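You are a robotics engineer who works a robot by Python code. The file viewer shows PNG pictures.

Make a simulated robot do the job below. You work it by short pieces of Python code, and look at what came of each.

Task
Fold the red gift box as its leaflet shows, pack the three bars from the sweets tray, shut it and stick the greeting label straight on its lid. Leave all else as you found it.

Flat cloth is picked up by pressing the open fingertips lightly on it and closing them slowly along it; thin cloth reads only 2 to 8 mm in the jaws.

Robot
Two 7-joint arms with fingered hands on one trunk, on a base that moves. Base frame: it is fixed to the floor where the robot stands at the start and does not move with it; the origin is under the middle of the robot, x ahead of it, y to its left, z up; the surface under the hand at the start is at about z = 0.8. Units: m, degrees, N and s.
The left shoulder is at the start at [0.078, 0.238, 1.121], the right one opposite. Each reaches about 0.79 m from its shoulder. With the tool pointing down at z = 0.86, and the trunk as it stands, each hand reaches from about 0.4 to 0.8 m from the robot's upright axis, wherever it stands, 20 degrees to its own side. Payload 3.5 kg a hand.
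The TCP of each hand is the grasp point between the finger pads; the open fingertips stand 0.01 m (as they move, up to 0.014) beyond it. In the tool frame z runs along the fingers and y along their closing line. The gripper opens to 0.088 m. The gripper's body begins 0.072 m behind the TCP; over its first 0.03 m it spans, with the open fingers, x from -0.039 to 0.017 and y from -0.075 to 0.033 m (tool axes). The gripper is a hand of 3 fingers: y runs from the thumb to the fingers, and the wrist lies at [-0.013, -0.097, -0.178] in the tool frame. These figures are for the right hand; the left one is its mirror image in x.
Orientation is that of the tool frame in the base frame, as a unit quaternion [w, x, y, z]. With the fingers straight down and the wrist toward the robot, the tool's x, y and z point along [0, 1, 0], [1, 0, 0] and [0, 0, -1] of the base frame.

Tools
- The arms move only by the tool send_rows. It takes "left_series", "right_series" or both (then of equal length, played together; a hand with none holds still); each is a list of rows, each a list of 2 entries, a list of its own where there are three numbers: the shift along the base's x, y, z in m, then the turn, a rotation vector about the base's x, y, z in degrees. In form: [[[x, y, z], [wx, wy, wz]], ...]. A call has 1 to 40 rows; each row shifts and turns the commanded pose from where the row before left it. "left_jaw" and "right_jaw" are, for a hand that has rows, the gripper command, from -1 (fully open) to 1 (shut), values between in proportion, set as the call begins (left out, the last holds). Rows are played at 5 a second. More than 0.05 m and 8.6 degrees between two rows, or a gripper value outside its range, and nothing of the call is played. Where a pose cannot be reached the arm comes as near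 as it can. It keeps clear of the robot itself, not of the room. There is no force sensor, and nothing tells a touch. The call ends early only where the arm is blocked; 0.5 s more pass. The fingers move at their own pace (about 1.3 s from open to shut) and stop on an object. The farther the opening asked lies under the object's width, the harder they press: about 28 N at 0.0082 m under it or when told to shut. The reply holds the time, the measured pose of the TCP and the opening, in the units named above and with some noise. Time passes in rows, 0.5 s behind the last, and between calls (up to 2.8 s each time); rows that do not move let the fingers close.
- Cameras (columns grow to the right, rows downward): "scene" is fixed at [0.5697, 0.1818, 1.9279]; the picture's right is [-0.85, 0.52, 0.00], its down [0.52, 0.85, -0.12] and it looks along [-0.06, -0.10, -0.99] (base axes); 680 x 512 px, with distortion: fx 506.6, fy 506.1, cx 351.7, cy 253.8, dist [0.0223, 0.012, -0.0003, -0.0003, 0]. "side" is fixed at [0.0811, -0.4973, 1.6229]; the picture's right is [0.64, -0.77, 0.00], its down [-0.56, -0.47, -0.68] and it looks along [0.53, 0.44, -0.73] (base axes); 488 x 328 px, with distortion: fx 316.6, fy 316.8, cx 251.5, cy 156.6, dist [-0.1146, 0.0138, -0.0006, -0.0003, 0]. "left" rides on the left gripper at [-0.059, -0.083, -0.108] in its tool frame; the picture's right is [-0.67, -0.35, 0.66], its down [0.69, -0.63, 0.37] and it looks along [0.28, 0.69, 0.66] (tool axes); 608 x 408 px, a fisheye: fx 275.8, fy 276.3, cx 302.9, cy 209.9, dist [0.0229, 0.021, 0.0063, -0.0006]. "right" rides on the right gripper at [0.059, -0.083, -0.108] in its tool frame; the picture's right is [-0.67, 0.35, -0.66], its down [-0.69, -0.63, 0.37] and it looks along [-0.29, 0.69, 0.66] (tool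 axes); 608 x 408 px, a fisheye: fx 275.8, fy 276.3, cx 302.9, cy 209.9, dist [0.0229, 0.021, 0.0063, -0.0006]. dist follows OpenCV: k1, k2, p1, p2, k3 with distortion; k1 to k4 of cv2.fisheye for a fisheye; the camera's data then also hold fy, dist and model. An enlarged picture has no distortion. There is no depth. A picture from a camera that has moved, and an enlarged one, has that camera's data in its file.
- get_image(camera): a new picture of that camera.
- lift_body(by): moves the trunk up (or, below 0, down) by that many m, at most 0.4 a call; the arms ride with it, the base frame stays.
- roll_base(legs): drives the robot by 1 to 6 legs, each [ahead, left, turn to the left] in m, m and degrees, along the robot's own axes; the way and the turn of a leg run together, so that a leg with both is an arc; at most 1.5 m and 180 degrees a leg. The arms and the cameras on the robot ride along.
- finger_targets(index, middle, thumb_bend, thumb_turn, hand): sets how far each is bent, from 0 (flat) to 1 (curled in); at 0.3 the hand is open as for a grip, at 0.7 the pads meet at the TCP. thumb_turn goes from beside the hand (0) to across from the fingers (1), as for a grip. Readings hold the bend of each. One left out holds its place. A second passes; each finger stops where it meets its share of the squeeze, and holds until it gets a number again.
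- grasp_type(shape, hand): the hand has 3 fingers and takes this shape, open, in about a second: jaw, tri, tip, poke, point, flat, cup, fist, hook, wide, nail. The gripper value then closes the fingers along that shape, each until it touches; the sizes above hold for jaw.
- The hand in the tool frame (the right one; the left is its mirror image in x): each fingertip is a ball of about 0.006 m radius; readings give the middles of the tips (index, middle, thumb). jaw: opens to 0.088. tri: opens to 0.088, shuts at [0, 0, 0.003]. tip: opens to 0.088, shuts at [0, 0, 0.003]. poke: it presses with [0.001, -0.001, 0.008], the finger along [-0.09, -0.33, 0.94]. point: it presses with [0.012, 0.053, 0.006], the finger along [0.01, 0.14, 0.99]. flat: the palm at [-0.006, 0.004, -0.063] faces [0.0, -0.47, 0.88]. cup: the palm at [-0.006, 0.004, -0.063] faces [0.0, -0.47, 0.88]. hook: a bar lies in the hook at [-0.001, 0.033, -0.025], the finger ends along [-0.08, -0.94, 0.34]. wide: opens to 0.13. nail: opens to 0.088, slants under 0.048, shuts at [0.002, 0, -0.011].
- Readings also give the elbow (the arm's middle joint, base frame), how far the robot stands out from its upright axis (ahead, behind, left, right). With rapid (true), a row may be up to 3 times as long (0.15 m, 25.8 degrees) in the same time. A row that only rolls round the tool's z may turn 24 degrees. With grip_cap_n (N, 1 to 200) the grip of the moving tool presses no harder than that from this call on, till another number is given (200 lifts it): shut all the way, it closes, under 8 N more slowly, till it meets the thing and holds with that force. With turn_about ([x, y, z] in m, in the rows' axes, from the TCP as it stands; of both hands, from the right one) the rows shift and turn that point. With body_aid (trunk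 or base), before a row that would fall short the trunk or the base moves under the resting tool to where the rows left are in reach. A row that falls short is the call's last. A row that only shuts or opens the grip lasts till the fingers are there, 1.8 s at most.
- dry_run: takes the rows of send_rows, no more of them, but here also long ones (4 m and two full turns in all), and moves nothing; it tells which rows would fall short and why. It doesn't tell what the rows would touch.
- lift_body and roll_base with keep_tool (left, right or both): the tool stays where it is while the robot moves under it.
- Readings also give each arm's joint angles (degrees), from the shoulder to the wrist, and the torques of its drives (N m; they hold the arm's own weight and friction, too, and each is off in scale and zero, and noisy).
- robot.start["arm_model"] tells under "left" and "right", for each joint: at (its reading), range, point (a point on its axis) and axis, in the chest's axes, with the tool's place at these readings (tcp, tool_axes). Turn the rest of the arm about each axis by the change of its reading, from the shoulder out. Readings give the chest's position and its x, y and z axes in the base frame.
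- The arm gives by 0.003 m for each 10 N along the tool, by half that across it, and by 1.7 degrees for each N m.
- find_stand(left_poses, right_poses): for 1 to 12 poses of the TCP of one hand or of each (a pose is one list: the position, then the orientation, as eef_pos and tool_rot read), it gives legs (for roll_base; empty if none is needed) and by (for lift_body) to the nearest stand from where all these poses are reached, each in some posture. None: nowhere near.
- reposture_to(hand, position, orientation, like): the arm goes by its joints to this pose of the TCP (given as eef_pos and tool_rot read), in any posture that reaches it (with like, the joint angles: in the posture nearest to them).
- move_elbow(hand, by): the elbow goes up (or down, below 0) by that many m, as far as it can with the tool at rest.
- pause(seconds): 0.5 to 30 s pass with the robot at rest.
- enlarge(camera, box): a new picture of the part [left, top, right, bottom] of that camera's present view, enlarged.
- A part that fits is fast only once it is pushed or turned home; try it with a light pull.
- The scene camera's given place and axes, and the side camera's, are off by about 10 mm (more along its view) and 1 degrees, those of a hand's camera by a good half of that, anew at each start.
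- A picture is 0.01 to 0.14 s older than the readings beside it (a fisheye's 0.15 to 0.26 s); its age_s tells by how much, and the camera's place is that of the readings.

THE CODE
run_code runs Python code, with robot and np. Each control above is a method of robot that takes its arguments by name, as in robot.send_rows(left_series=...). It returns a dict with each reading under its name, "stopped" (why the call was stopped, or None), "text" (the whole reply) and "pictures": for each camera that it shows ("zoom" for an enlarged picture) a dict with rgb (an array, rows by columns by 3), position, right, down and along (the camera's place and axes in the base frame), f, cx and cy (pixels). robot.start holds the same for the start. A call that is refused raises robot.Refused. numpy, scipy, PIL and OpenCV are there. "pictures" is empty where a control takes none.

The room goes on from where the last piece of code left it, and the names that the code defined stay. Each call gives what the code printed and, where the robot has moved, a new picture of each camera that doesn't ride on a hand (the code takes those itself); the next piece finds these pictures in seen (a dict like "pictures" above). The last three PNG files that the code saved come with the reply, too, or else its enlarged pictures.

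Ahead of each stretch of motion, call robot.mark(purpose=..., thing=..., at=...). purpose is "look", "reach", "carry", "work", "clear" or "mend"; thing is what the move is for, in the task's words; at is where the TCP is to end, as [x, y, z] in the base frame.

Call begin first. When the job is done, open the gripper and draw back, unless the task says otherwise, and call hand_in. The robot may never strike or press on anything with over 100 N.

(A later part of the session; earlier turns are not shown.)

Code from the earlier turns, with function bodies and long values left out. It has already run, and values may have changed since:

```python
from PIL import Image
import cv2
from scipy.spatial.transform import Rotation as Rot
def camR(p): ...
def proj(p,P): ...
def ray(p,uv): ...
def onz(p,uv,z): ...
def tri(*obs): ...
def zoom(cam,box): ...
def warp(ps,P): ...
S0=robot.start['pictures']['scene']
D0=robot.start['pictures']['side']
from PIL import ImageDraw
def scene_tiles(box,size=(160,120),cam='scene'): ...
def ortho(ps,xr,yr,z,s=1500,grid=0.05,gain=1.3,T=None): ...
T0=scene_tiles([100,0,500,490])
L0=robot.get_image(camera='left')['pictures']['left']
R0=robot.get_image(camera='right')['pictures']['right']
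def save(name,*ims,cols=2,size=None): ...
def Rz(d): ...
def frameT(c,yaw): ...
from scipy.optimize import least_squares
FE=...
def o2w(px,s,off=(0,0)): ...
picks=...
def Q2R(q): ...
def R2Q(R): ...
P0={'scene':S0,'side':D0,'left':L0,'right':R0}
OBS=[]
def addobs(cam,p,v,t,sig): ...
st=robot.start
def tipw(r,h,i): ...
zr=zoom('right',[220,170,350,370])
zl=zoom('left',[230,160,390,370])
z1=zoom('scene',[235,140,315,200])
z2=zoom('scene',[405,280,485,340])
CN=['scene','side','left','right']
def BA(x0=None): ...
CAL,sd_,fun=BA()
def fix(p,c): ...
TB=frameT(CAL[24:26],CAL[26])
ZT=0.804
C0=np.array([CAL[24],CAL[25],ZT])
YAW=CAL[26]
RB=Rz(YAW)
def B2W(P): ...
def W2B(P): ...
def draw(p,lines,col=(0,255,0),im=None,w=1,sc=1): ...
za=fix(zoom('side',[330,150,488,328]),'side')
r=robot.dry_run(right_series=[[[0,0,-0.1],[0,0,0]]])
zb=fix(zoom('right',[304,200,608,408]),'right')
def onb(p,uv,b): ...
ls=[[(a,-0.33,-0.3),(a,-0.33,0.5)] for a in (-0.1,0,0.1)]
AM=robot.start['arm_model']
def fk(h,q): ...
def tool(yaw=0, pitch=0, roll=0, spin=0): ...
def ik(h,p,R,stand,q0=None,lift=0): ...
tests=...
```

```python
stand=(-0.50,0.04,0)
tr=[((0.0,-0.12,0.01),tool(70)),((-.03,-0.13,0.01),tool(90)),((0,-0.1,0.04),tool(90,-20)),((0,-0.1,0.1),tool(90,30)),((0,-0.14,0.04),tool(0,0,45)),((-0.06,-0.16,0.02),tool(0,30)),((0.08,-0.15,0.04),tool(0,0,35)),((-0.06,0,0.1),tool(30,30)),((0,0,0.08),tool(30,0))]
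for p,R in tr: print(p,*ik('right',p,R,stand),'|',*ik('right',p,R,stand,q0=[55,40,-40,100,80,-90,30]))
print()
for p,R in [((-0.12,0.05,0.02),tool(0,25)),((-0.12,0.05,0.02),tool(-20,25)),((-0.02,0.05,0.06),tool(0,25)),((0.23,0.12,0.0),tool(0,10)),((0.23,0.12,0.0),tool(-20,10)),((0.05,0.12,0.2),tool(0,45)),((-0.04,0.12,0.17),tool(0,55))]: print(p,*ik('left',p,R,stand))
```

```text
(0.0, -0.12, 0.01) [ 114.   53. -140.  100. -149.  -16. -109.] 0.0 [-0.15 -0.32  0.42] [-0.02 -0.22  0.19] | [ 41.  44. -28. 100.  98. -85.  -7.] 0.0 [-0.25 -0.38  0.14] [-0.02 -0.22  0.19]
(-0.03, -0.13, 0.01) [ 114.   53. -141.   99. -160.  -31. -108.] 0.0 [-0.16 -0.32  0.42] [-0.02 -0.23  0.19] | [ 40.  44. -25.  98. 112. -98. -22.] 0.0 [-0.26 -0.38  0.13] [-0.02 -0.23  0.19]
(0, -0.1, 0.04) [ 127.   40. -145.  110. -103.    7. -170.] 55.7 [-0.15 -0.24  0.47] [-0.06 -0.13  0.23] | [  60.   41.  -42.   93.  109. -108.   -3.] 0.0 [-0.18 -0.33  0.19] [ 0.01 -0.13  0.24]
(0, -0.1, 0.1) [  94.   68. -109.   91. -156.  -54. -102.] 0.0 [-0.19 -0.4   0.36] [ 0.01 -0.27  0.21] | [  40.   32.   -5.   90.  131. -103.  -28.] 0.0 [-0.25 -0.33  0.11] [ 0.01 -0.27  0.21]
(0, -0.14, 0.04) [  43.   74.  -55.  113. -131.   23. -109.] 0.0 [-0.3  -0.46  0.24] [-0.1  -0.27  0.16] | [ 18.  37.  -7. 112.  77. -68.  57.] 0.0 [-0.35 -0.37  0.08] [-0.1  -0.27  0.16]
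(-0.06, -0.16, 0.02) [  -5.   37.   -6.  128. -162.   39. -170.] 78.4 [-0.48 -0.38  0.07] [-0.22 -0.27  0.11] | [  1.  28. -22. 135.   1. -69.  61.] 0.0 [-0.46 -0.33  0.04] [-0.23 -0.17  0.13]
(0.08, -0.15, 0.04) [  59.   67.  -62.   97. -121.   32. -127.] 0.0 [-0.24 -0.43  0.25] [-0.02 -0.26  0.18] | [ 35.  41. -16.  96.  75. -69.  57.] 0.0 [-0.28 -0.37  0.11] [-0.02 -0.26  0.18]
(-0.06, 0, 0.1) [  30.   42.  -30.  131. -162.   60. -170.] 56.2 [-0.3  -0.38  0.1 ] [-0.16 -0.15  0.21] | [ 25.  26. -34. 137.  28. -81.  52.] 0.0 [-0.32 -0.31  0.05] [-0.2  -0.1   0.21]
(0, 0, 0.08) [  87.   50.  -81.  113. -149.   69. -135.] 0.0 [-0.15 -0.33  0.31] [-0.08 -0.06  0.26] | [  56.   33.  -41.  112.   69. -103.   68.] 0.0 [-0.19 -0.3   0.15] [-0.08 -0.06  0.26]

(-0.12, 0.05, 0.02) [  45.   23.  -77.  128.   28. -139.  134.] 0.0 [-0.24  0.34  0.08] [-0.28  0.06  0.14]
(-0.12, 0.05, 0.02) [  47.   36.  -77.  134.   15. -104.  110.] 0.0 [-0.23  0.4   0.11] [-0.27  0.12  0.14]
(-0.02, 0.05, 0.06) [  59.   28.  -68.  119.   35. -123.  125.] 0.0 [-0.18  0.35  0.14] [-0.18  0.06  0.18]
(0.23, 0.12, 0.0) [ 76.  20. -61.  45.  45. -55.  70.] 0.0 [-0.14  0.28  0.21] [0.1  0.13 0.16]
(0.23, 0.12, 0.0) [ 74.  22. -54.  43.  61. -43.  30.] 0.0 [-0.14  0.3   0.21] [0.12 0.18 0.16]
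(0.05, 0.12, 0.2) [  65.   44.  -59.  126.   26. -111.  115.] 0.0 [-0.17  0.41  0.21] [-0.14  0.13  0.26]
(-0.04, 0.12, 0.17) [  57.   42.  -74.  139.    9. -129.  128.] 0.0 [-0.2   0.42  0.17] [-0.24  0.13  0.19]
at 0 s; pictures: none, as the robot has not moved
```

```python
LAST=None; CMD={}
def meas(r,h): return W2B(r[h+'_eef_pos']), RB.T@Q2R(r[h+'_tool_rot'])
def tips(r,h):
    p,R=meas(r,h); return np.array(r[h+'_fingertips'])@R.T+p
def sync(r,hs=('left','right')):
    for h in hs: CMD[h]=meas(r,h)
def rep(r,hs=('left','right')):
    global LAST; LAST=r
    print('t',r['time_s'],'stopped',r['stopped'])
    for h in hs:
        p,R=meas(r,h); e=(p-CMD[h][0])*1000; er=np.degrees(Rot.from_matrix(R@CMD[h][1].T).as_rotvec())
        print(' ',h,'p',p,'err mm',e.round(1),'deg',er.round(1),'w',r[h+'_width'],'bend',r[h+'_bend'],'\n    tips',tips(r,h).round(4).tolist(),'\n    q',r[h+'_joint angles'],'tq',r[h+'_joint torques'],'elbow',W2B(r[h+'_elbow']).round(2))
def mark(purpose,thing,at): robot.mark(purpose=purpose,thing=thing,at=[float(x) for x in B2W(at)])
tgt=B2W([-0.50,0.04,0]); print(tgt)
d=Rz(-YAW/2)@(tgt-[0.002,-0.001,0])
mark('reach','red gift box',(0.07,-0.06,0.24))
r=robot.roll_base(legs=[[float(d[0]),float(d[1]),float(YAW)]]); sync(r); rep(r); print(r['text'][:200]); print(r['robot x, y, heading'],W2B(r['robot x, y, heading']))
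def chest(r): return W2B(r['chest position']), RB.T@np.array(r['chest axes']).T
def ik2(h,p,R,q0=None,r=None):
    r=r or LAST; pc,Rc=chest(r); pl=Rc.T@(np.array(p)-pc); Rl=Rc.T@R; rg=np.array(AM[h]['range']); q0=np.array(r[h+'_joint angles'] if q0 is None else q0,float)
    def f(q):
        t,Rq,_,_=fk(h,q); return np.r_[(t-pl)*1000,Rot.from_matrix(Rq@Rl.T).as_rotvec()*200,(q-q0)*.003]
    s=least_squares(f,np.clip(q0,rg[:,0]+3,rg[:,1]-3),bounds=(rg[:,0]+2,rg[:,1]-2)); pts=fk(h,s.x)[2]@Rc.T+pc
    return s.x.round(0),round(float(np.linalg.norm(s.fun[:6])),1),pts[3].round(2),pts[5].round(2)
qg=ik2('right',(0.0,-0.10,0.17),tool(70),q0=[55,50,-45,105,80,-90,10]); print(qg)
pc,Rc=chest(r); q1=np.array(r['right_joint angles'])
for s in np.linspace(0,1,11):
    t,_,pts,_=fk('right',q1+(qg[0]-q1)*s); print(round(s,1),(Rc@t+pc).round(2),(Rc@pts[5]+pc).round(2),(Rc@pts[3]+pc).round(2))
```

```text
[-0.0318 -0.0855  0.804 ]
t 1.7 stopped None
  left p [-0.0822  0.2833  0.194 ] err mm [0. 0. 0.] deg [0. 0. 0.] w 0.0875 bend [0.3, 0.3, 0.3, 0.97] 
    tips [[-0.0334, 0.2783, 0.1916], [-0.0324, 0.2925, 0.1908], [-0.132, 0.2835, 0.1931]] 
    q [51.8, 82.6, -24.3, 141.3, 99.6, -106.2, 102.1] tq [6.65, 6.7, 4.94, -1.02, -0.38, -0.03, 0.0] elbow [-0.3   0.55  0.31]
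  right p [ 0.0641 -0.069   0.2401] err mm [0. 0. 0.] deg [0. 0. 0.] w 0.0876 bend [0.3, 0.3, 0.3, 0.97] 
    tips [[0.1138, -0.0639, 0.2382], [0.1145, -0.0787, 0.2366], [0.0144, -0.0688, 0.2394]] 
    q [106.2, 57.5, -77.0, 103.8, -137.1, 92.4, -134.4] tq [11.05, 1.31, 6.36, -0.58, -0.45, -0.31, -0.16] elbow [-0.17 -0.34  0.42]
time_s: 1.7
left_eef_pos: [0.4336, 0.0455, 0.998]
left_tool_rot: [-0.001, 0.791, 0.612, -0.001]
left_width: 0.0875
left_shape: jaw
left_bend: [0.3, 0.3, 0.3, 0.97]
left_fingertips: [[-0.005, 0.0488, 0
[-0.0339, -0.0852, -14.6] [ -0.5021   0.0398 -15.404 ]
(array([ 63.,  56., -33., 105., 116., -91.,  11.]), 0.0, array([-0.2 , -0.39,  0.25]), array([-0.02, -0.2 ,  0.35]))
0.0 [ 0.06 -0.07  0.24] [-0.04 -0.08  0.42] [-0.17 -0.34  0.41]
0.1 [0.01 0.01 0.24] [-0.04 -0.09  0.41] [-0.16 -0.34  0.4 ]
0.2 [-0.02  0.07  0.28] [-0.03 -0.09  0.41] [-0.16 -0.35  0.38]
0.3 [-0.03  0.1   0.36] [-0.03 -0.1   0.4 ] [-0.16 -0.35  0.36]
0.4 [0.01 0.09 0.43] [-0.03 -0.11  0.39] [-0.17 -0.36  0.34]
0.5 [0.07 0.04 0.45] [-0.03 -0.12  0.39] [-0.17 -0.37  0.33]
0.6 [ 0.13 -0.01  0.43] [-0.02 -0.14  0.38] [-0.17 -0.37  0.31]
0.7 [ 0.16 -0.06  0.36] [-0.02 -0.15  0.37] [-0.18 -0.38  0.29]
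0.8 [ 0.14 -0.08  0.27] [-0.02 -0.16  0.37] [-0.19 -0.38  0.28]
0.9 [ 0.08 -0.09  0.2 ] [-0.02 -0.18  0.36] [-0.19 -0.39  0.26]
1.0 [ 0.   -0.1   0.17] [-0.02 -0.2   0.35] [-0.2  -0.39  0.25]
at 2 s; pictures: scene, side
```

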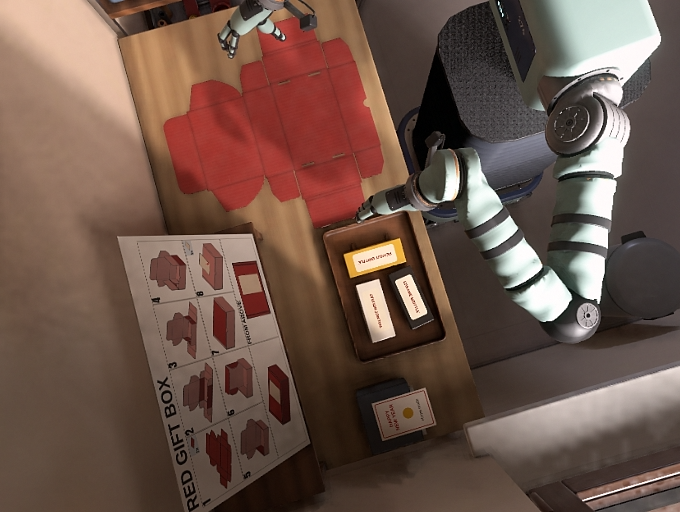

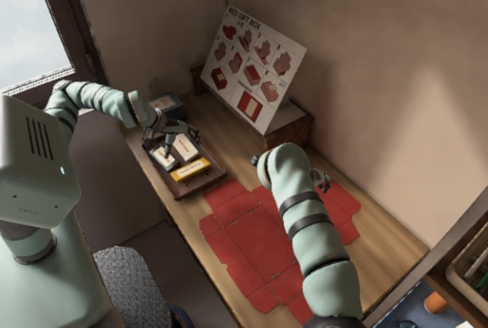

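```python
half=[(-.1365,.011),(-.1365,.1054),(-.1345,.1054),(-.132,.1445),(-.1185,.170),(-.075,.170),None,(-.0656,.183),(-.0628,.2494),(-.049,.2494),None,(-.022,.2494),(.022,.2494),None,(.049,.2494),(.0628,.2494),(.0656,.183),None,(.075,.170),(.1185,.170),(.132,.1445),(.134,.115),None,(.197,.1558),(.2434,.1558),(.2645,.099),None,(.274,.0926),(.311,.0926),None,(.333,.073),(.333,0)]
SEG=[]
for s in (1,-1):
    for p,q in zip(half[:-1],half[1:]):
        if p is None or q is None: continue
        p=np.array(p);q=np.array(q); L=np.linalg.norm(q-p)
        if L<.01: continue
        n=np.array([-(q-p)[1],(q-p)[0]])/L
        for t in np.linspace(.15,.85,max(2,int(L/.012))): SEG.append(((p+(q-p)*t)*[1,s],n*[1,s]))
EOBS=[]
def edgeobs(cam,raw,rng=.006):
    cnt=0
    for p0 in raw:
        p=fix(p0,cam); T=frameT(CAL[24:26],CAL[26]); im=p['rgb'].astype(np.float32); red=(im[...,0]-im[...,1])/(im[...,0]+im[...,1]+5); wood=(im[...,1]-im[...,2])/(im[...,1]+im[...,2]+5)
        for X,n in SEG:
            ts=np.linspace(-rng,rng,61); P=T(np.c_[(X*CAL[28]+ts[:,None]*n),np.full(61,CAL[27])]); 
            if ((P-p['position'])@p['along']).min()<.02: continue
            uv=proj(p,P).astype(np.float32)
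            if uv.min()<2 or uv[:,0].max()>im.shape[1]-3 or uv[:,1].max()>im.shape[0]-3 or np.linalg.norm(uv[0]-uv[-1])<8: continue
            v=cv2.remap(red,uv[None,:,0],uv[None,:,1],cv2.INTER_LINEAR)[0]; w=cv2.remap(wood,uv[None,:,0],uv[None,:,1],cv2.INTER_LINEAR)[0]
            hi,lo=np.median(v[:8]),np.median(v[-8:])
            if hi<.38 or hi-lo<.17 or lo<.08 or np.median(w[-8:])<.12: continue
            k=np.argmax(v<(hi+lo)/2)
            if k<5 or k>55: continue
            d=np.linalg.solve(camR(p),P[k]-p['position']); EOBS.append((cam,np.array(p0['position']),camR(p0),d/np.linalg.norm(d),X,n)); cnt+=1
    return cnt
ZPRI=[.802,.01]
def BA2(x0):
    ci=np.array([CN.index(o[0]) for o in EOBS]); pos=np.array([o[1] for o in EOBS]); R=np.array([o[2] for o in EOBS]); d=np.array([o[3] for o in EOBS]); X=np.array([o[4] for o in EOBS]); n=np.array([o[5] for o in EOBS])
    def res(x):
        out=[]
        for c,ps,Rr,dd,t,sg in OBS:
            k=CN.index(c)*6; pp=ps+Rr@x[k:k+3]; RR=Rr@Rot.from_rotvec(x[k+3:k+6]).as_matrix()
            Xx=frameT(x[24:26],x[26])([t[1][0]*x[28],t[1][1]*x[28],x[27]]) if t[0]=='F' else t[1]
            q=np.linalg.solve(RR,Xx-pp); out+=list((q/np.linalg.norm(q)-dd/np.linalg.norm(dd))/sg)
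        c=x[:24].reshape(4,6)[ci]; pp=pos+np.einsum('nij,nj->ni',R,c[:,:3]); v=np.einsum('nij,nj->ni',R,Rot.from_rotvec(c[:,3:]).apply(d))
        P=pp+v*((x[27]-pp[:,2])/v[:,2])[:,None]; P=(P-[x[24],x[25],0])@Rz(x[26])
        out+=list(((P[:,:2]-X*x[28])*n).sum(1)/(.001/np.abs(v[:,2])**1.5))
        for k,c in enumerate(CN):
            f=1 if k<2 else .55
            out+=list(x[6*k:6*k+3]/(np.array([.006,.006,.012])*f))+list(x[6*k+3:6*k+6]/(.011*f))
        out.append((x[27]-ZPRI[0])/ZPRI[1])
        return np.array(out)
    s=least_squares(res,x0,loss='soft_l1',x_scale='jac'); sd=np.sqrt(np.diag(np.linalg.inv(s.jac.T@s.jac)))
    print(s.x[:24].reshape(4,6),s.x[24:],sd[24:],s.fun.std()); return s.x
def handtiles(h): return [zoom(h,[x,y,x+220,y+220]) for x in (30,194,358) for y in (0,188)]
print(edgeobs('right',handtiles('right')),edgeobs('left',handtiles('left')),edgeobs('scene',scene_tiles([150,10,400,240])),edgeobs('side',scene_tiles([190,160,380,328],size=(110,74),cam='side')))
mark('reach','red gift box',(0,-0.10,0.15))
p,R=np.array([0.01,-0.10,0.15]),tool(70)
qg=ik2('right',p,R,q0=[50,45,-33,105,100,-88,0])[0]
r=robot.reposture_to(hand='right',position=[float(x) for x in B2W(p)],orientation=[float(x) for x in R2Q(RB@R)],like=[float(x) for x in qg]); CMD['right']=(p,R); rep(r)
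print(edgeobs('right',handtiles('right')))
CAL=BA2(CAL)
save('h.png',robot.get_image(camera='left')['pictures']['left'],robot.get_image(camera='right')['pictures']['right'])
```

```text
96 53 172 100
t 6.7 stopped None
  left p [-0.0827  0.2835  0.1925] err mm [-0.5  0.2 -1.5] deg [-0.2 -0.   0.2] w 0.0875 bend [0.3, 0.3, 0.3, 0.97] 
    tips [[-0.0339, 0.2786, 0.1901], [-0.0329, 0.2928, 0.1892], [-0.1325, 0.2835, 0.1916]] 
    q [51.8, 82.5, -24.3, 141.2, 99.6, -106.3, 102.1] tq [7.15, 7.16, 5.12, -0.75, -0.31, -0.04, 0.03] elbow [-0.3   0.55  0.31]
  right p [ 0.0097 -0.1004  0.1494] err mm [-0.3 -0.4 -0.6] deg [0.  0.  0.1] w 0.0876 bend [0.3, 0.3, 0.3, 0.97] 
    tips [[0.0218, -0.0519, 0.1476], [0.036, -0.0563, 0.146], [-0.0072, -0.1471, 0.1486]] 
    q [59.8, 52.7, -30.7, 103.7, 113.4, -92.8, 9.7] tq [10.35, 4.4, 6.0, 2.5, 0.08, 0.3, -0.12] elbow [-0.2  -0.38  0.23]
96
[[-0.0041  0.006  -0.0055 -0.0043 -0.0135 -0.0043]
 [ 0.0075  0.0001 -0.0195  0.0026 -0.0037 -0.0055]
 [-0.0068 -0.002  -0.0045  0.0037  0.0108  0.0155]
 [ 0.0034  0.0019 -0.0102  0.0037  0.0012  0.0016]] [  0.4414  -0.2506 -14.6774   0.8049   1.0021] [0.0003 0.0003 0.0604 0.0009 0.0011] 0.42827577841847014
at 7 s; pictures: scene, side, h.png
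```

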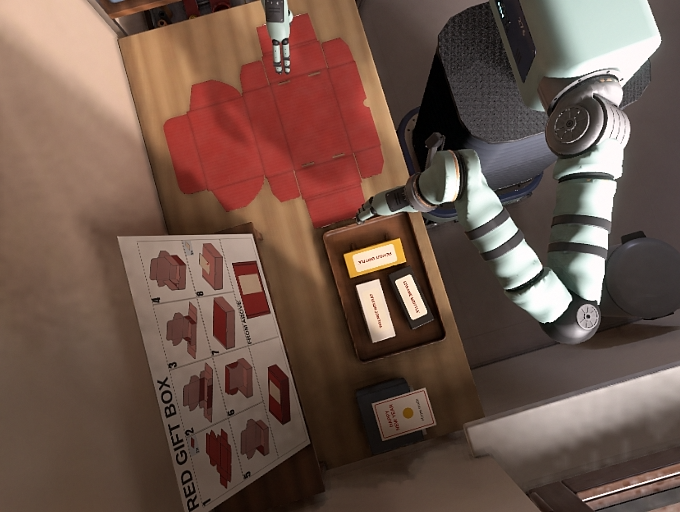

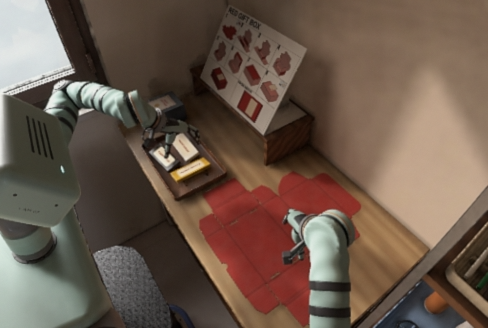

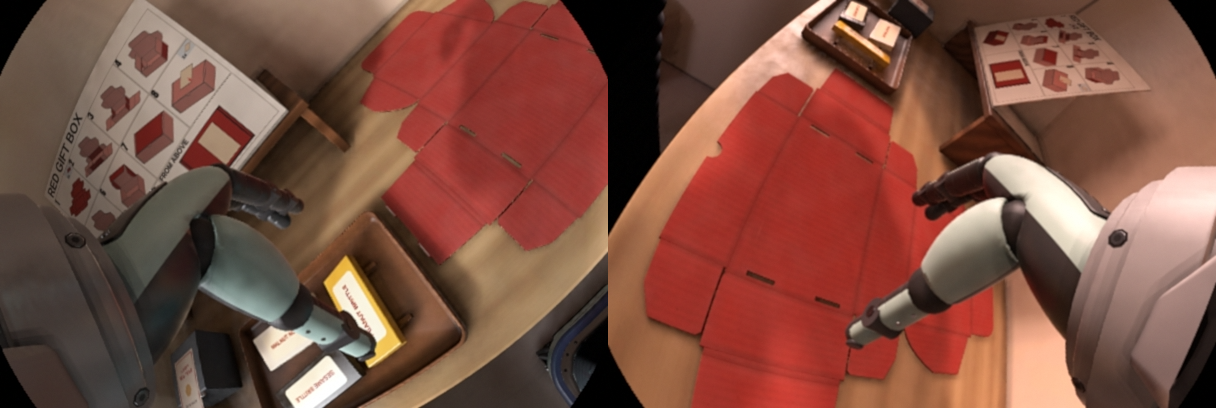

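```python
oldW={h:(B2W(CMD[h][0]),RB@CMD[h][1]) for h in CMD}; oldW['left']=(oldW['left'][0]+[0,0,-.001],oldW['left'][1])
ZT=0.803; C0=np.array([CAL[24],CAL[25],ZT]); YAW=CAL[26]; RB=Rz(YAW)
for h in CMD: CMD[h]=(W2B(oldW[h][0]),RB.T@oldW[h][1])
from scipy.spatial.transform import Slerp
def dense(start,wps,blend=True):
    P=[np.array(start[0],float)];Rs=[start[1]]
    for w in wps:
        p=np.array(w[0],float); R=Rs[-1] if (len(w)<2 or w[1] is None) else w[1]
        P.append(p);Rs.append(R)
    return np.array(P),Rs
def plan(h,wps,v=.04,w=7.5,n=None,ease=True):
    # wps: (pos,R[,v]) in box frame -> list of poses, one per row
    P,Rs=dense(CMD[h],wps); c=[0]
    for i in range(1,len(P)):
        vv=wps[i-1][2] if len(wps[i-1])>2 else v
        ang=np.degrees(np.linalg.norm(Rot.from_matrix(Rs[i]@Rs[i-1].T).as_rotvec()))
        c.append(c[-1]+max(np.linalg.norm(P[i]-P[i-1])/vv,ang/w,1e-4))
    c=np.array(c); need=int(np.ceil(c[-1]+(1 if ease and c[-1]>2 else 0)-1e-6)); N=max(need,n or 1,1)
    wt=np.ones(N)
    if ease and N>2: wt[0]=wt[-1]=.5
    s=np.minimum(np.cumsum(wt)/wt.sum()*c[-1],c[-1]); sl=Slerp(c,Rot.from_matrix(Rs))
    return [(np.array([np.interp(x,c,P[:,k]) for k in range(3)]),sl(x).as_matrix()) for x in s]
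def rows(start,poses):
    out=[];p0,R0=start
    for p,R in poses:
        out.append([[float(x) for x in RB@(p-p0)],[float(x) for x in np.degrees(RB@Rot.from_matrix(R@R0.T).as_rotvec())]]); p0,R0=p,R
    return out
def go(left=None,right=None,lj=None,rj=None,v=.04,w=7.5,n=None,dry=False,quiet=False,stretch=True,ease=True,**kw):
    W={h:x for h,x in (('left',left),('right',right)) if x is not None}
    pl={h:plan(h,x,v,w,n,ease) for h,x in W.items()}; N=max(len(x) for x in pl.values())
    for h in pl:
        if len(pl[h])<N: pl[h]=plan(h,W[h],v,w,N,ease) if stretch else pl[h]+[pl[h][-1]]*(N-len(pl[h]))
    if dry:
        r=robot.dry_run(**{h+'_series':rows(CMD[h],pl[h][:40]) for h in pl}); print(N,'rows:',r['text'].split('\n')[0][:600] if 'every row' in r['text'] else r['text'][:900]); return 'every row is in reach' in r['text']
    for i in range(0,N,40):
        a={h+'_series':rows(CMD[h],pl[h][i:i+40]) for h in pl}
        if lj is not None: a['left_jaw']=float(lj)
        if rj is not None: a['right_jaw']=float(rj)
        r=robot.send_rows(**a,**kw)
        for h in pl: CMD[h]=pl[h][i:i+40][-1]
        if r['stopped'] or 'short' in r['text']:
            print('!!',r['text'][:400]); rep(r); sync(r,list(pl)); raise RuntimeError('stopped')
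    global LAST; LAST=r
    if not quiet: rep(r,list(pl))
    return r
mark('reach','front wall of the red gift box',(-0.13,0.05,0.06))
r=robot.grasp_type(shape='nail',hand='left'); rep(r,['left'])
Lw=[((-0.125,0.05,0.07),tool(-10,25))]; Rw=[((0.015,-0.10,0.025),tool(85,1.2)),((0.015,-0.10,0.011),None,.008)]
if go(Lw,Rw,dry=True): r=go(Lw,Rw,lj=-0.05)
save('h.png',robot.get_image(camera='left')['pictures']['left'],robot.get_image(camera='right')['pictures']['right'],zoom('left',[240,160,400,340]),zoom('right',[40,100,200,240]))
```

```text
t 7.6 stopped None
  left p [-0.083   0.2848  0.1934] err mm [-0.4  0.3 -0.6] deg [-0.2 -0.   0.2] w 0.0873 bend [0.3, 0.91, 0.33, 0.97] 
    tips [[-0.034, 0.2846, 0.1907], [-0.086, 0.2919, 0.2317], [-0.1328, 0.2846, 0.1925]] 
    q [51.8, 82.5, -24.3, 141.2, 99.6, -106.3, 102.1] tq [7.22, 6.97, 5.21, -0.69, -0.3, -0.05, 0.01] elbow [-0.3   0.55  0.32]
8 rows: left hand would fall short: row 2, 3, 4, 5, 6, 7, 8 (row 2: joint 4 at its end (1 is at the shoulder); short by 0.026 m and 3.0 degrees; another posture of the arm reaches the last pose; with body_aid the robot looks for a place from which the rows are in reach)
left fingertips at the last pose, as now bent (base frame): [[0.373, -0.189, 0.893], [0.318, -0.155, 0.908], [0.292, -0.151, 0.852]]
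right fingertips at the last pose, as now bent (base frame): [[0.442, -0.303, 0.813], [0.456, -0.307, 0.812], [0.414, -0.398, 0.812]]
at 8 s; pictures: scene, side, h.png
```

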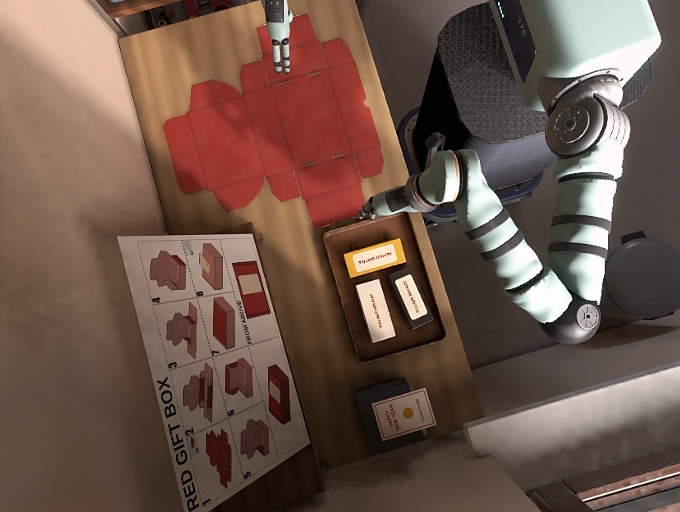

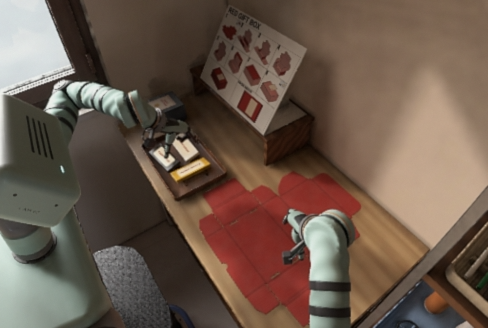

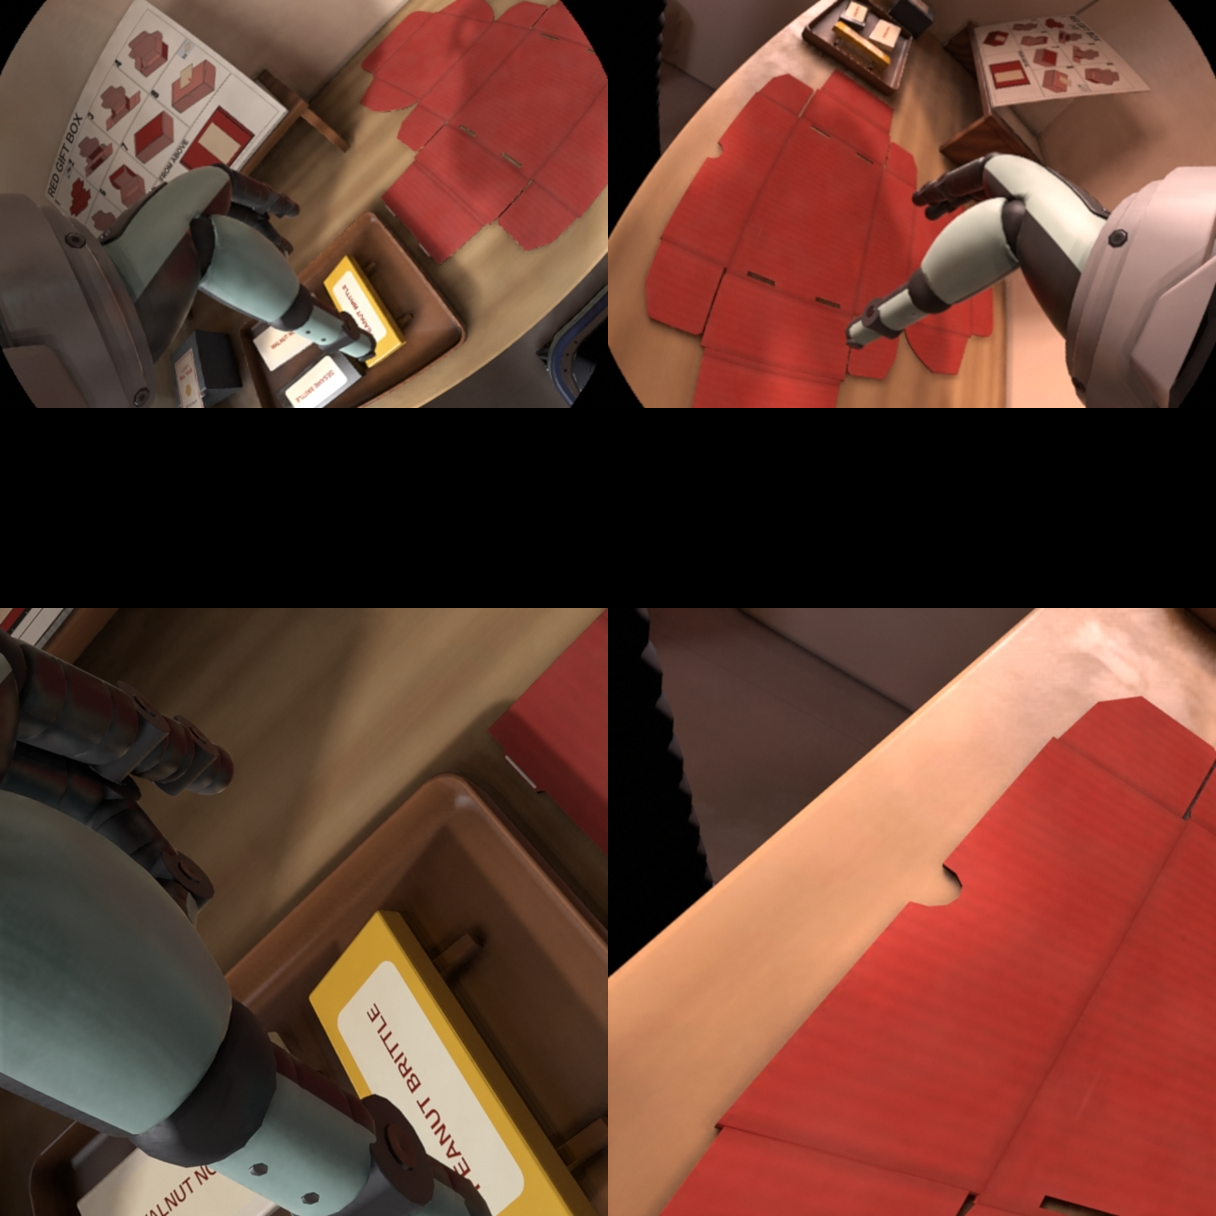

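```python
Lw=[((-0.08,0.16,0.13),tool(-15,3)),((-0.12,0.05,0.055),tool(-10,22))]
if go(Lw,Rw,dry=True): r=go(Lw,Rw,lj=-0.05)
save('h.png',robot.get_image(camera='left')['pictures']['left'],robot.get_image(camera='right')['pictures']['right'],zoom('left',[240,160,400,340]),zoom('right',[40,100,240,280]))
```

```text
8 rows: every row is in reach
t 10.4 stopped None
  left p [-0.1183  0.0517  0.0577] err mm [1.7 1.7 2.7] deg [-0.1  0.1  0.1] w 0.0455 bend [0.56, 0.93, 0.38, 1.0] 
    tips [[-0.0955, 0.0482, 0.0783], [-0.1344, 0.0612, 0.0922], [-0.1501, 0.0577, 0.0568]] 
    q [50.6, 28.6, -72.2, 136.3, 35.8, -131.5, 124.6] tq [7.87, 0.97, 4.21, 3.2, -0.4, -0.22, 0.02] elbow [-0.22  0.36  0.11]
  right p [ 0.0167 -0.1003  0.0104] err mm [ 1.7 -0.3 -0.6] deg [-0.  -0.1  0.1] w 0.0876 bend [0.3, 0.3, 0.3, 0.97] 
    tips [[0.0157, -0.0503, 0.0096], [0.0305, -0.0508, 0.0081], [0.0124, -0.1498, 0.0086]] 
    q [48.0, 41.1, -30.8, 89.1, 108.8, -90.3, -22.3] tq [10.0, 3.44, 5.43, 4.12, 0.16, 0.25, -0.11] elbow [-0.22 -0.35  0.15]
at 10 s; pictures: scene, side, h.png
```

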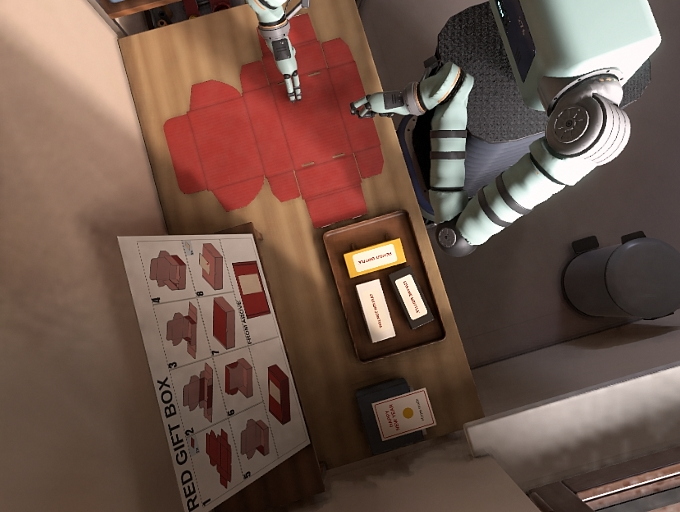

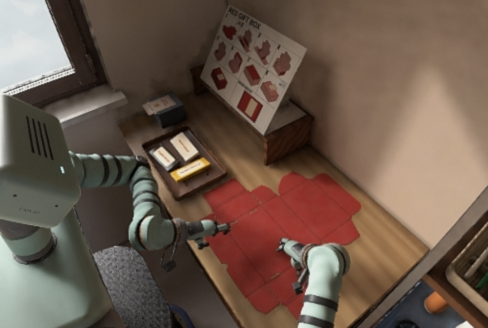

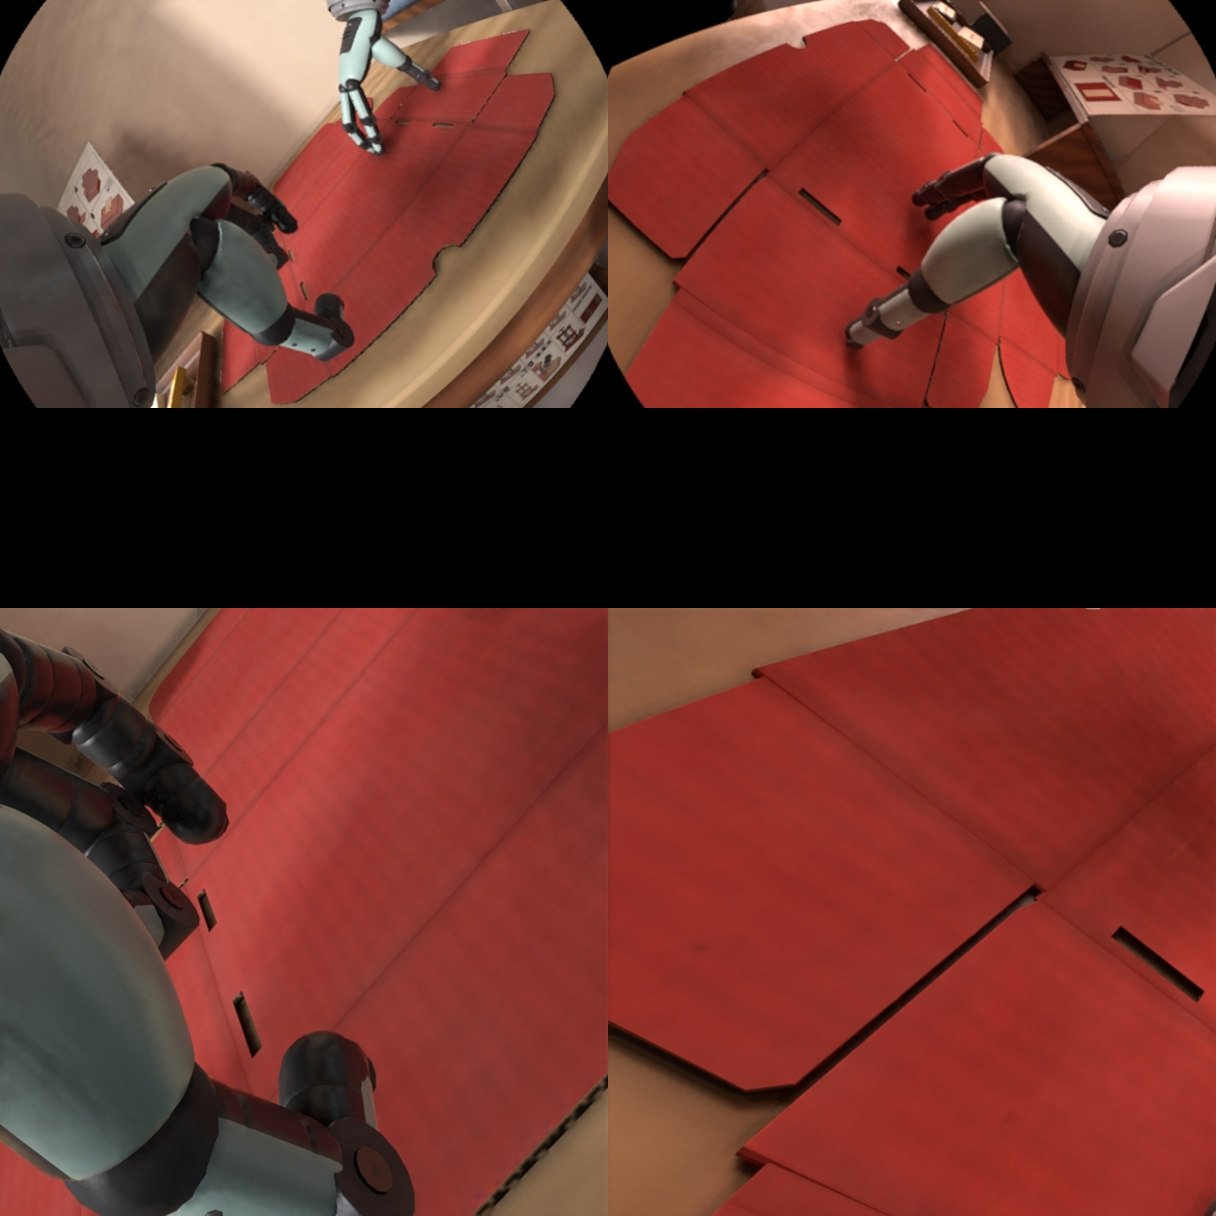

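```python
def zat(cam,P,half,asp=1.0):
    p=robot.get_image(camera=cam)['pictures'][cam]; u,v=proj(fix(p,cam),B2W(P)); H,W=p['rgb'].shape[:2]
    hx=half*(W/H if cam in('scene','side') else asp); hy=half
    u=np.clip(u,hx,W-hx); v=np.clip(v,hy,H-hy)
    return fix(zoom(cam,[u-hx,v-hy,u+hx,v+hy]),cam)
def tool_xyz(h,p,uv,x=0):
    pt,R=meas(LAST,h); o=R.T@(W2B(p['position'])-pt); v=ray(p,uv)@RB@R; return o+v*((x-o[0])/v[:,0])[:,None]
zl=fix(zoom('left',[240,160,400,340]),'left')
print(tool_xyz('left',zl,[(325,470)],0),tool_xyz('left',zl,[(372,562)],-.008),LAST['left_fingertips'])
T=tips(LAST,'left')
a=zat('side',T[2]+[.01,0,.01],22); b=zat('scene',T[2],35); c=zat('left',T[2],45); d=zat('left',(0.015,-0.1,0.03),65)
save('h.png',Image.fromarray(a['rgb']).resize((680,457),Image.BICUBIC),b,c,d)
```

```text
[[ 0.     -0.0277 -0.0102]] [[-0.008  -0.0474 -0.0247]] [[0.0004, 0.0291, -0.0105], [0.0065, -0.0033, -0.0386], [0.0004, -0.0304, -0.0113]]
at 10 s; pictures: h.png
```

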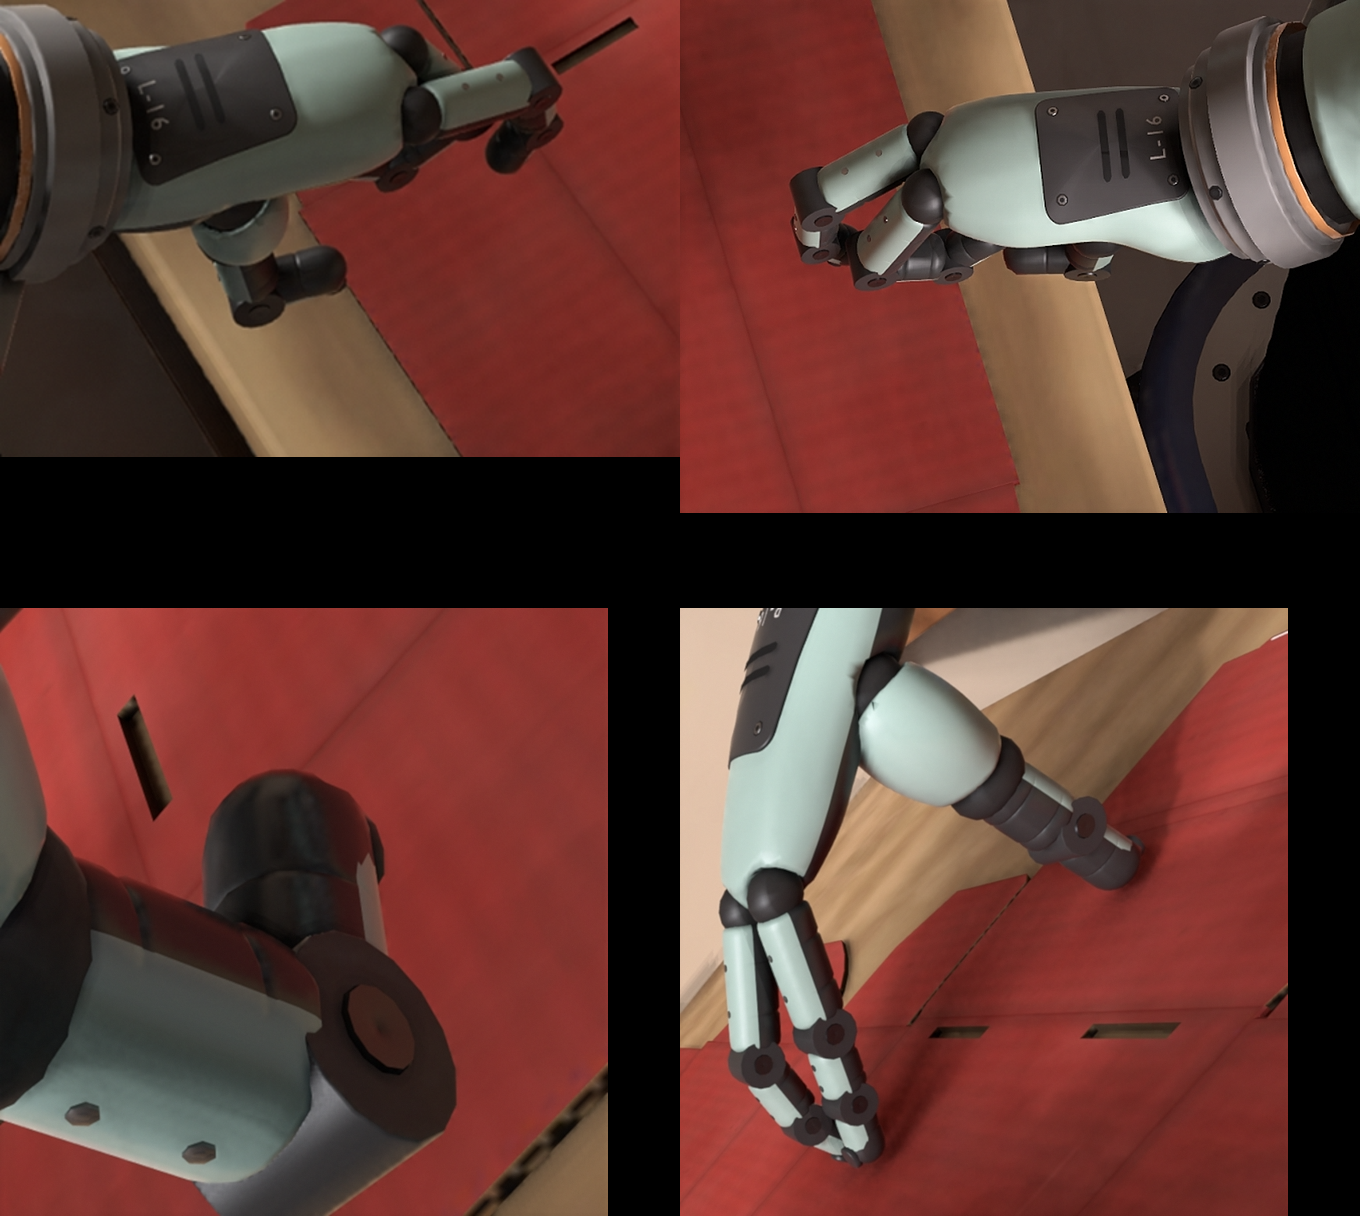

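```python
def at(tip,R,off): return (np.array(tip,float)-R@np.array(off,float),R)
TH=np.array([0.0004,-0.0304,-0.0113])
R1=tool(-5,12)
mark('reach','front wall of the red gift box',at((-0.149,0.05,0.007),R1,TH)[0])
r=go([at((-0.150,0.05,0.016),R1,TH),at((-0.150,0.05,0.007),R1,TH)+(.008,)],[((0.015,-0.10,0.008),None)])
a=zat('side',(-0.14,0.05,0.005),16); c=zat('left',(-0.14,0.05,0.005),40); d=zat('right',(-0.14,0.05,0.005),36); e=zat('left',(0.015,-0.1,0.0),45)
save('h.png',Image.fromarray(a['rgb']).resize((680,457),Image.BICUBIC),c,d,e)
```

```text
t 11.5 stopped None
  left p [-0.1179  0.0488  0.0033] err mm [0.2 2.  1. ] deg [-0.1  0.   0. ] w 0.0455 bend [0.56, 0.93, 0.38, 1.0] 
    tips [[-0.0917, 0.047, 0.0196], [-0.1285, 0.0563, 0.0404], [-0.1498, 0.052, 0.008]] 
    q [47.4, 25.5, -70.7, 127.3, 40.6, -129.2, 125.7] tq [8.51, 0.93, 4.08, 3.66, -0.41, -0.14, 0.01] elbow [-0.23  0.35  0.1 ]
  right p [ 0.0152 -0.1004  0.0082] err mm [ 0.2 -0.4  0.2] deg [-0.  -0.1  0.1] w 0.0876 bend [0.3, 0.3, 0.3, 0.97] 
    tips [[0.0143, -0.0504, 0.0074], [0.0291, -0.051, 0.0059], [0.011, -0.1499, 0.0064]] 
    q [47.7, 40.9, -30.9, 88.9, 108.4, -90.0, -22.7] tq [9.51, 4.3, 5.54, 3.91, 0.15, 0.22, -0.13] elbow [-0.23 -0.35  0.15]
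at 12 s; pictures: scene, side, h.png
```

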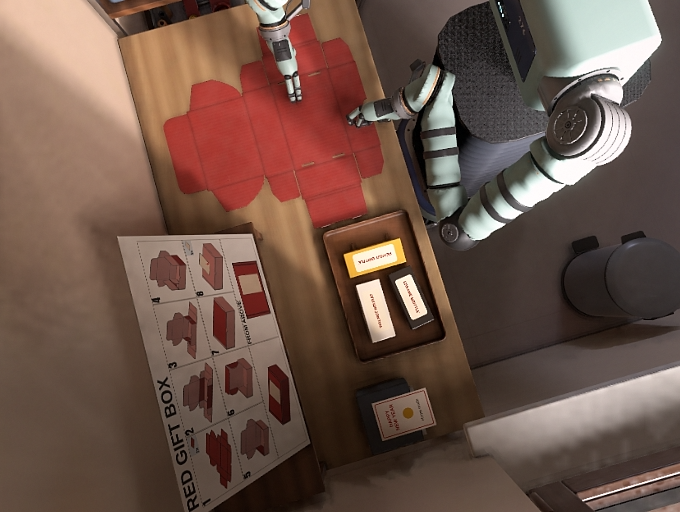

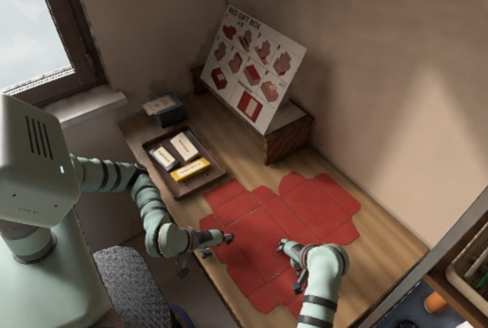

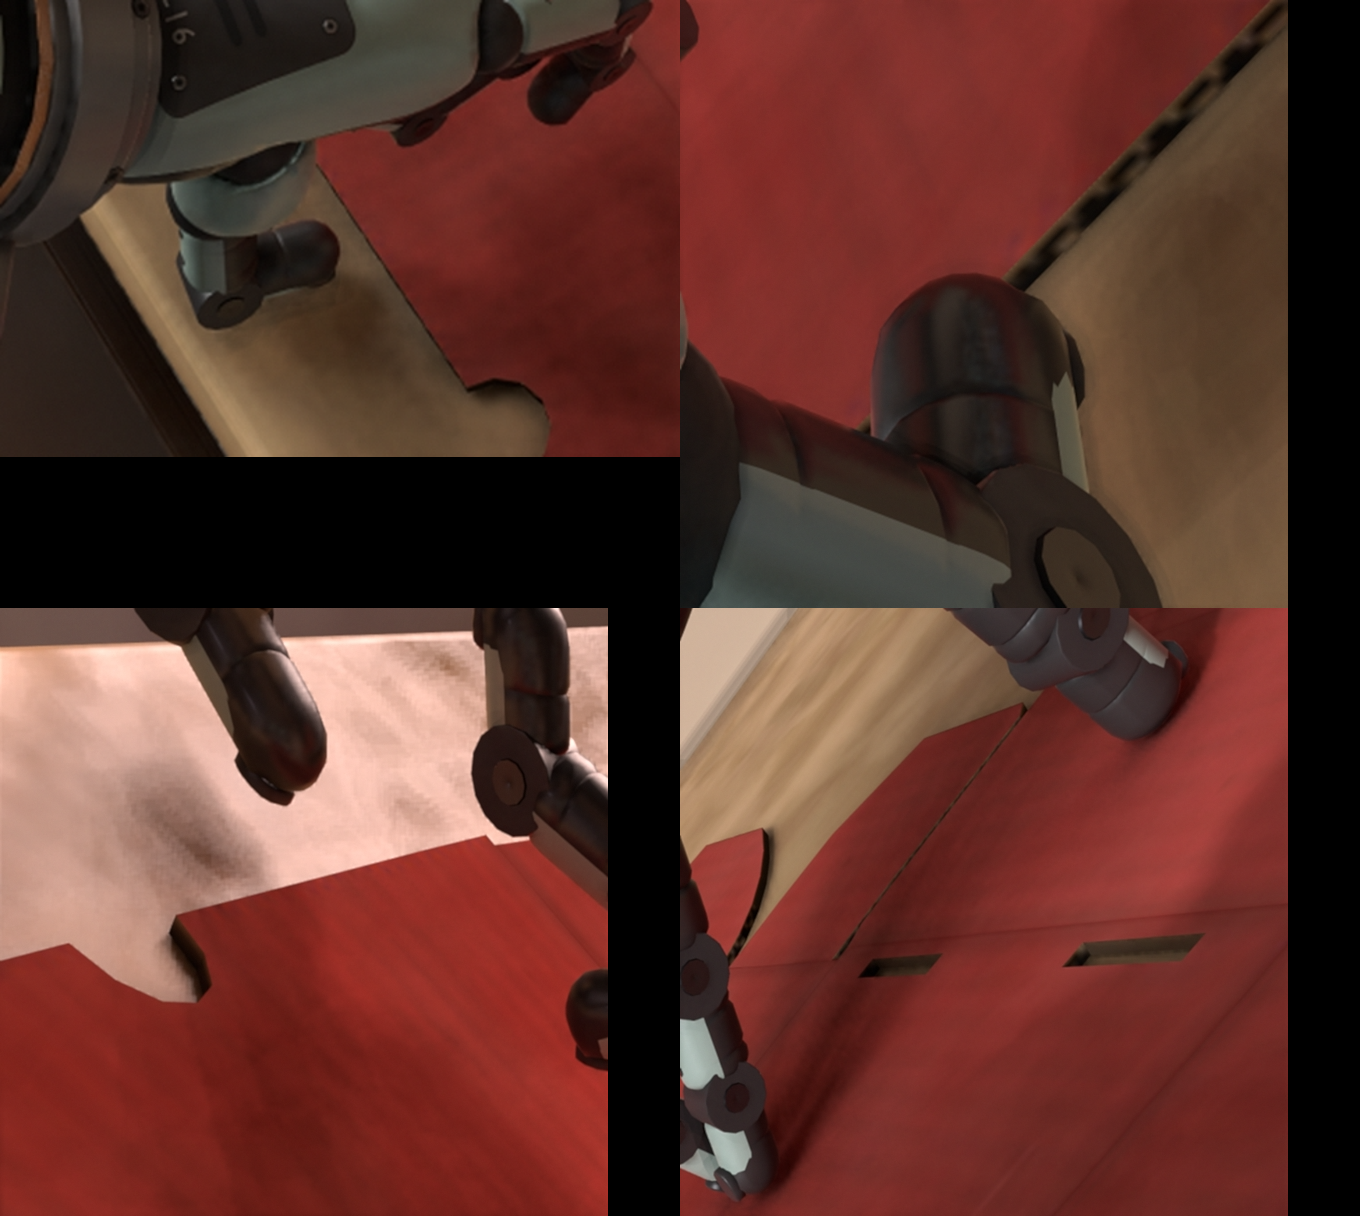

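```python
print(edgeobs('right',handtiles('right'),.004),edgeobs('left',handtiles('left'),.004)); CAL2=BA2(CAL)
r=go([at((-0.148,0.05,0.0045),R1,TH)],[((0.015,-0.10,0.006),None)])
print(r['left_fingertips'],r['right_fingertips'])
a=zat('side',(-0.14,0.05,0.005),16); c=zat('left',(-0.14,0.05,0.005),40); d=zat('right',(-0.14,0.05,0.005),36); e=zat('left',(0.015,-0.1,0.0),45)
save('h.png',Image.fromarray(a['rgb']).resize((680,457),Image.BICUBIC),c,d,e)
```

```text
50 29
[[-0.0043  0.0059 -0.0047 -0.0044 -0.0135 -0.0039]
 [ 0.0075  0.0005 -0.0188  0.0025 -0.0035 -0.0052]
 [-0.0073 -0.0023 -0.0039  0.0031  0.0123  0.0164]
 [ 0.0033  0.0021 -0.0093  0.0031  0.0005  0.002 ]] [  0.4415  -0.2507 -14.6961   0.8041   1.002 ] [0.0003 0.0003 0.057  0.0007 0.001 ] 0.4203402372399722
t 12.1 stopped None
  left p [-0.1174  0.0474  0.0003] err mm [-1.4  0.6  0.5] deg [ 0.1  0.1 -0.1] w 0.0455 bend [0.56, 0.93, 0.38, 1.0] 
    tips [[-0.0912, 0.0454, 0.0166], [-0.128, 0.0548, 0.0374], [-0.1493, 0.0506, 0.0051]] 
    q [47.6, 25.6, -71.0, 126.6, 40.0, -128.2, 125.5] tq [8.52, 0.94, 4.19, 3.45, -0.37, -0.13, 0.02] elbow [-0.23  0.36  0.1 ]
  right p [ 0.0153 -0.1008  0.0077] err mm [ 0.3 -0.8  1.7] deg [ 0.1 -0.1  0.1] w 0.0876 bend [0.3, 0.3, 0.3, 0.97] 
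    tips [[0.0144, -0.0508, 0.007], [0.0292, -0.0514, 0.0055], [0.0111, -0.1503, 0.0058]] 
    q [47.6, 40.8, -30.8, 88.7, 108.4, -89.8, -23.1] tq [8.2, 3.12, 4.45, 3.38, -0.15, -0.02, -0.17] elbow [-0.22 -0.35  0.15]
[[0.0004, 0.0291, -0.0105], [0.0065, -0.0033, -0.0386], [0.0004, -0.0304, -0.0113]] [[0.0052, 0.0497, 0.0018], [-0.0096, 0.0504, 0.0034], [0.0, -0.0497, 0.0008]]
at 12 s; pictures: scene, side, h.png
```

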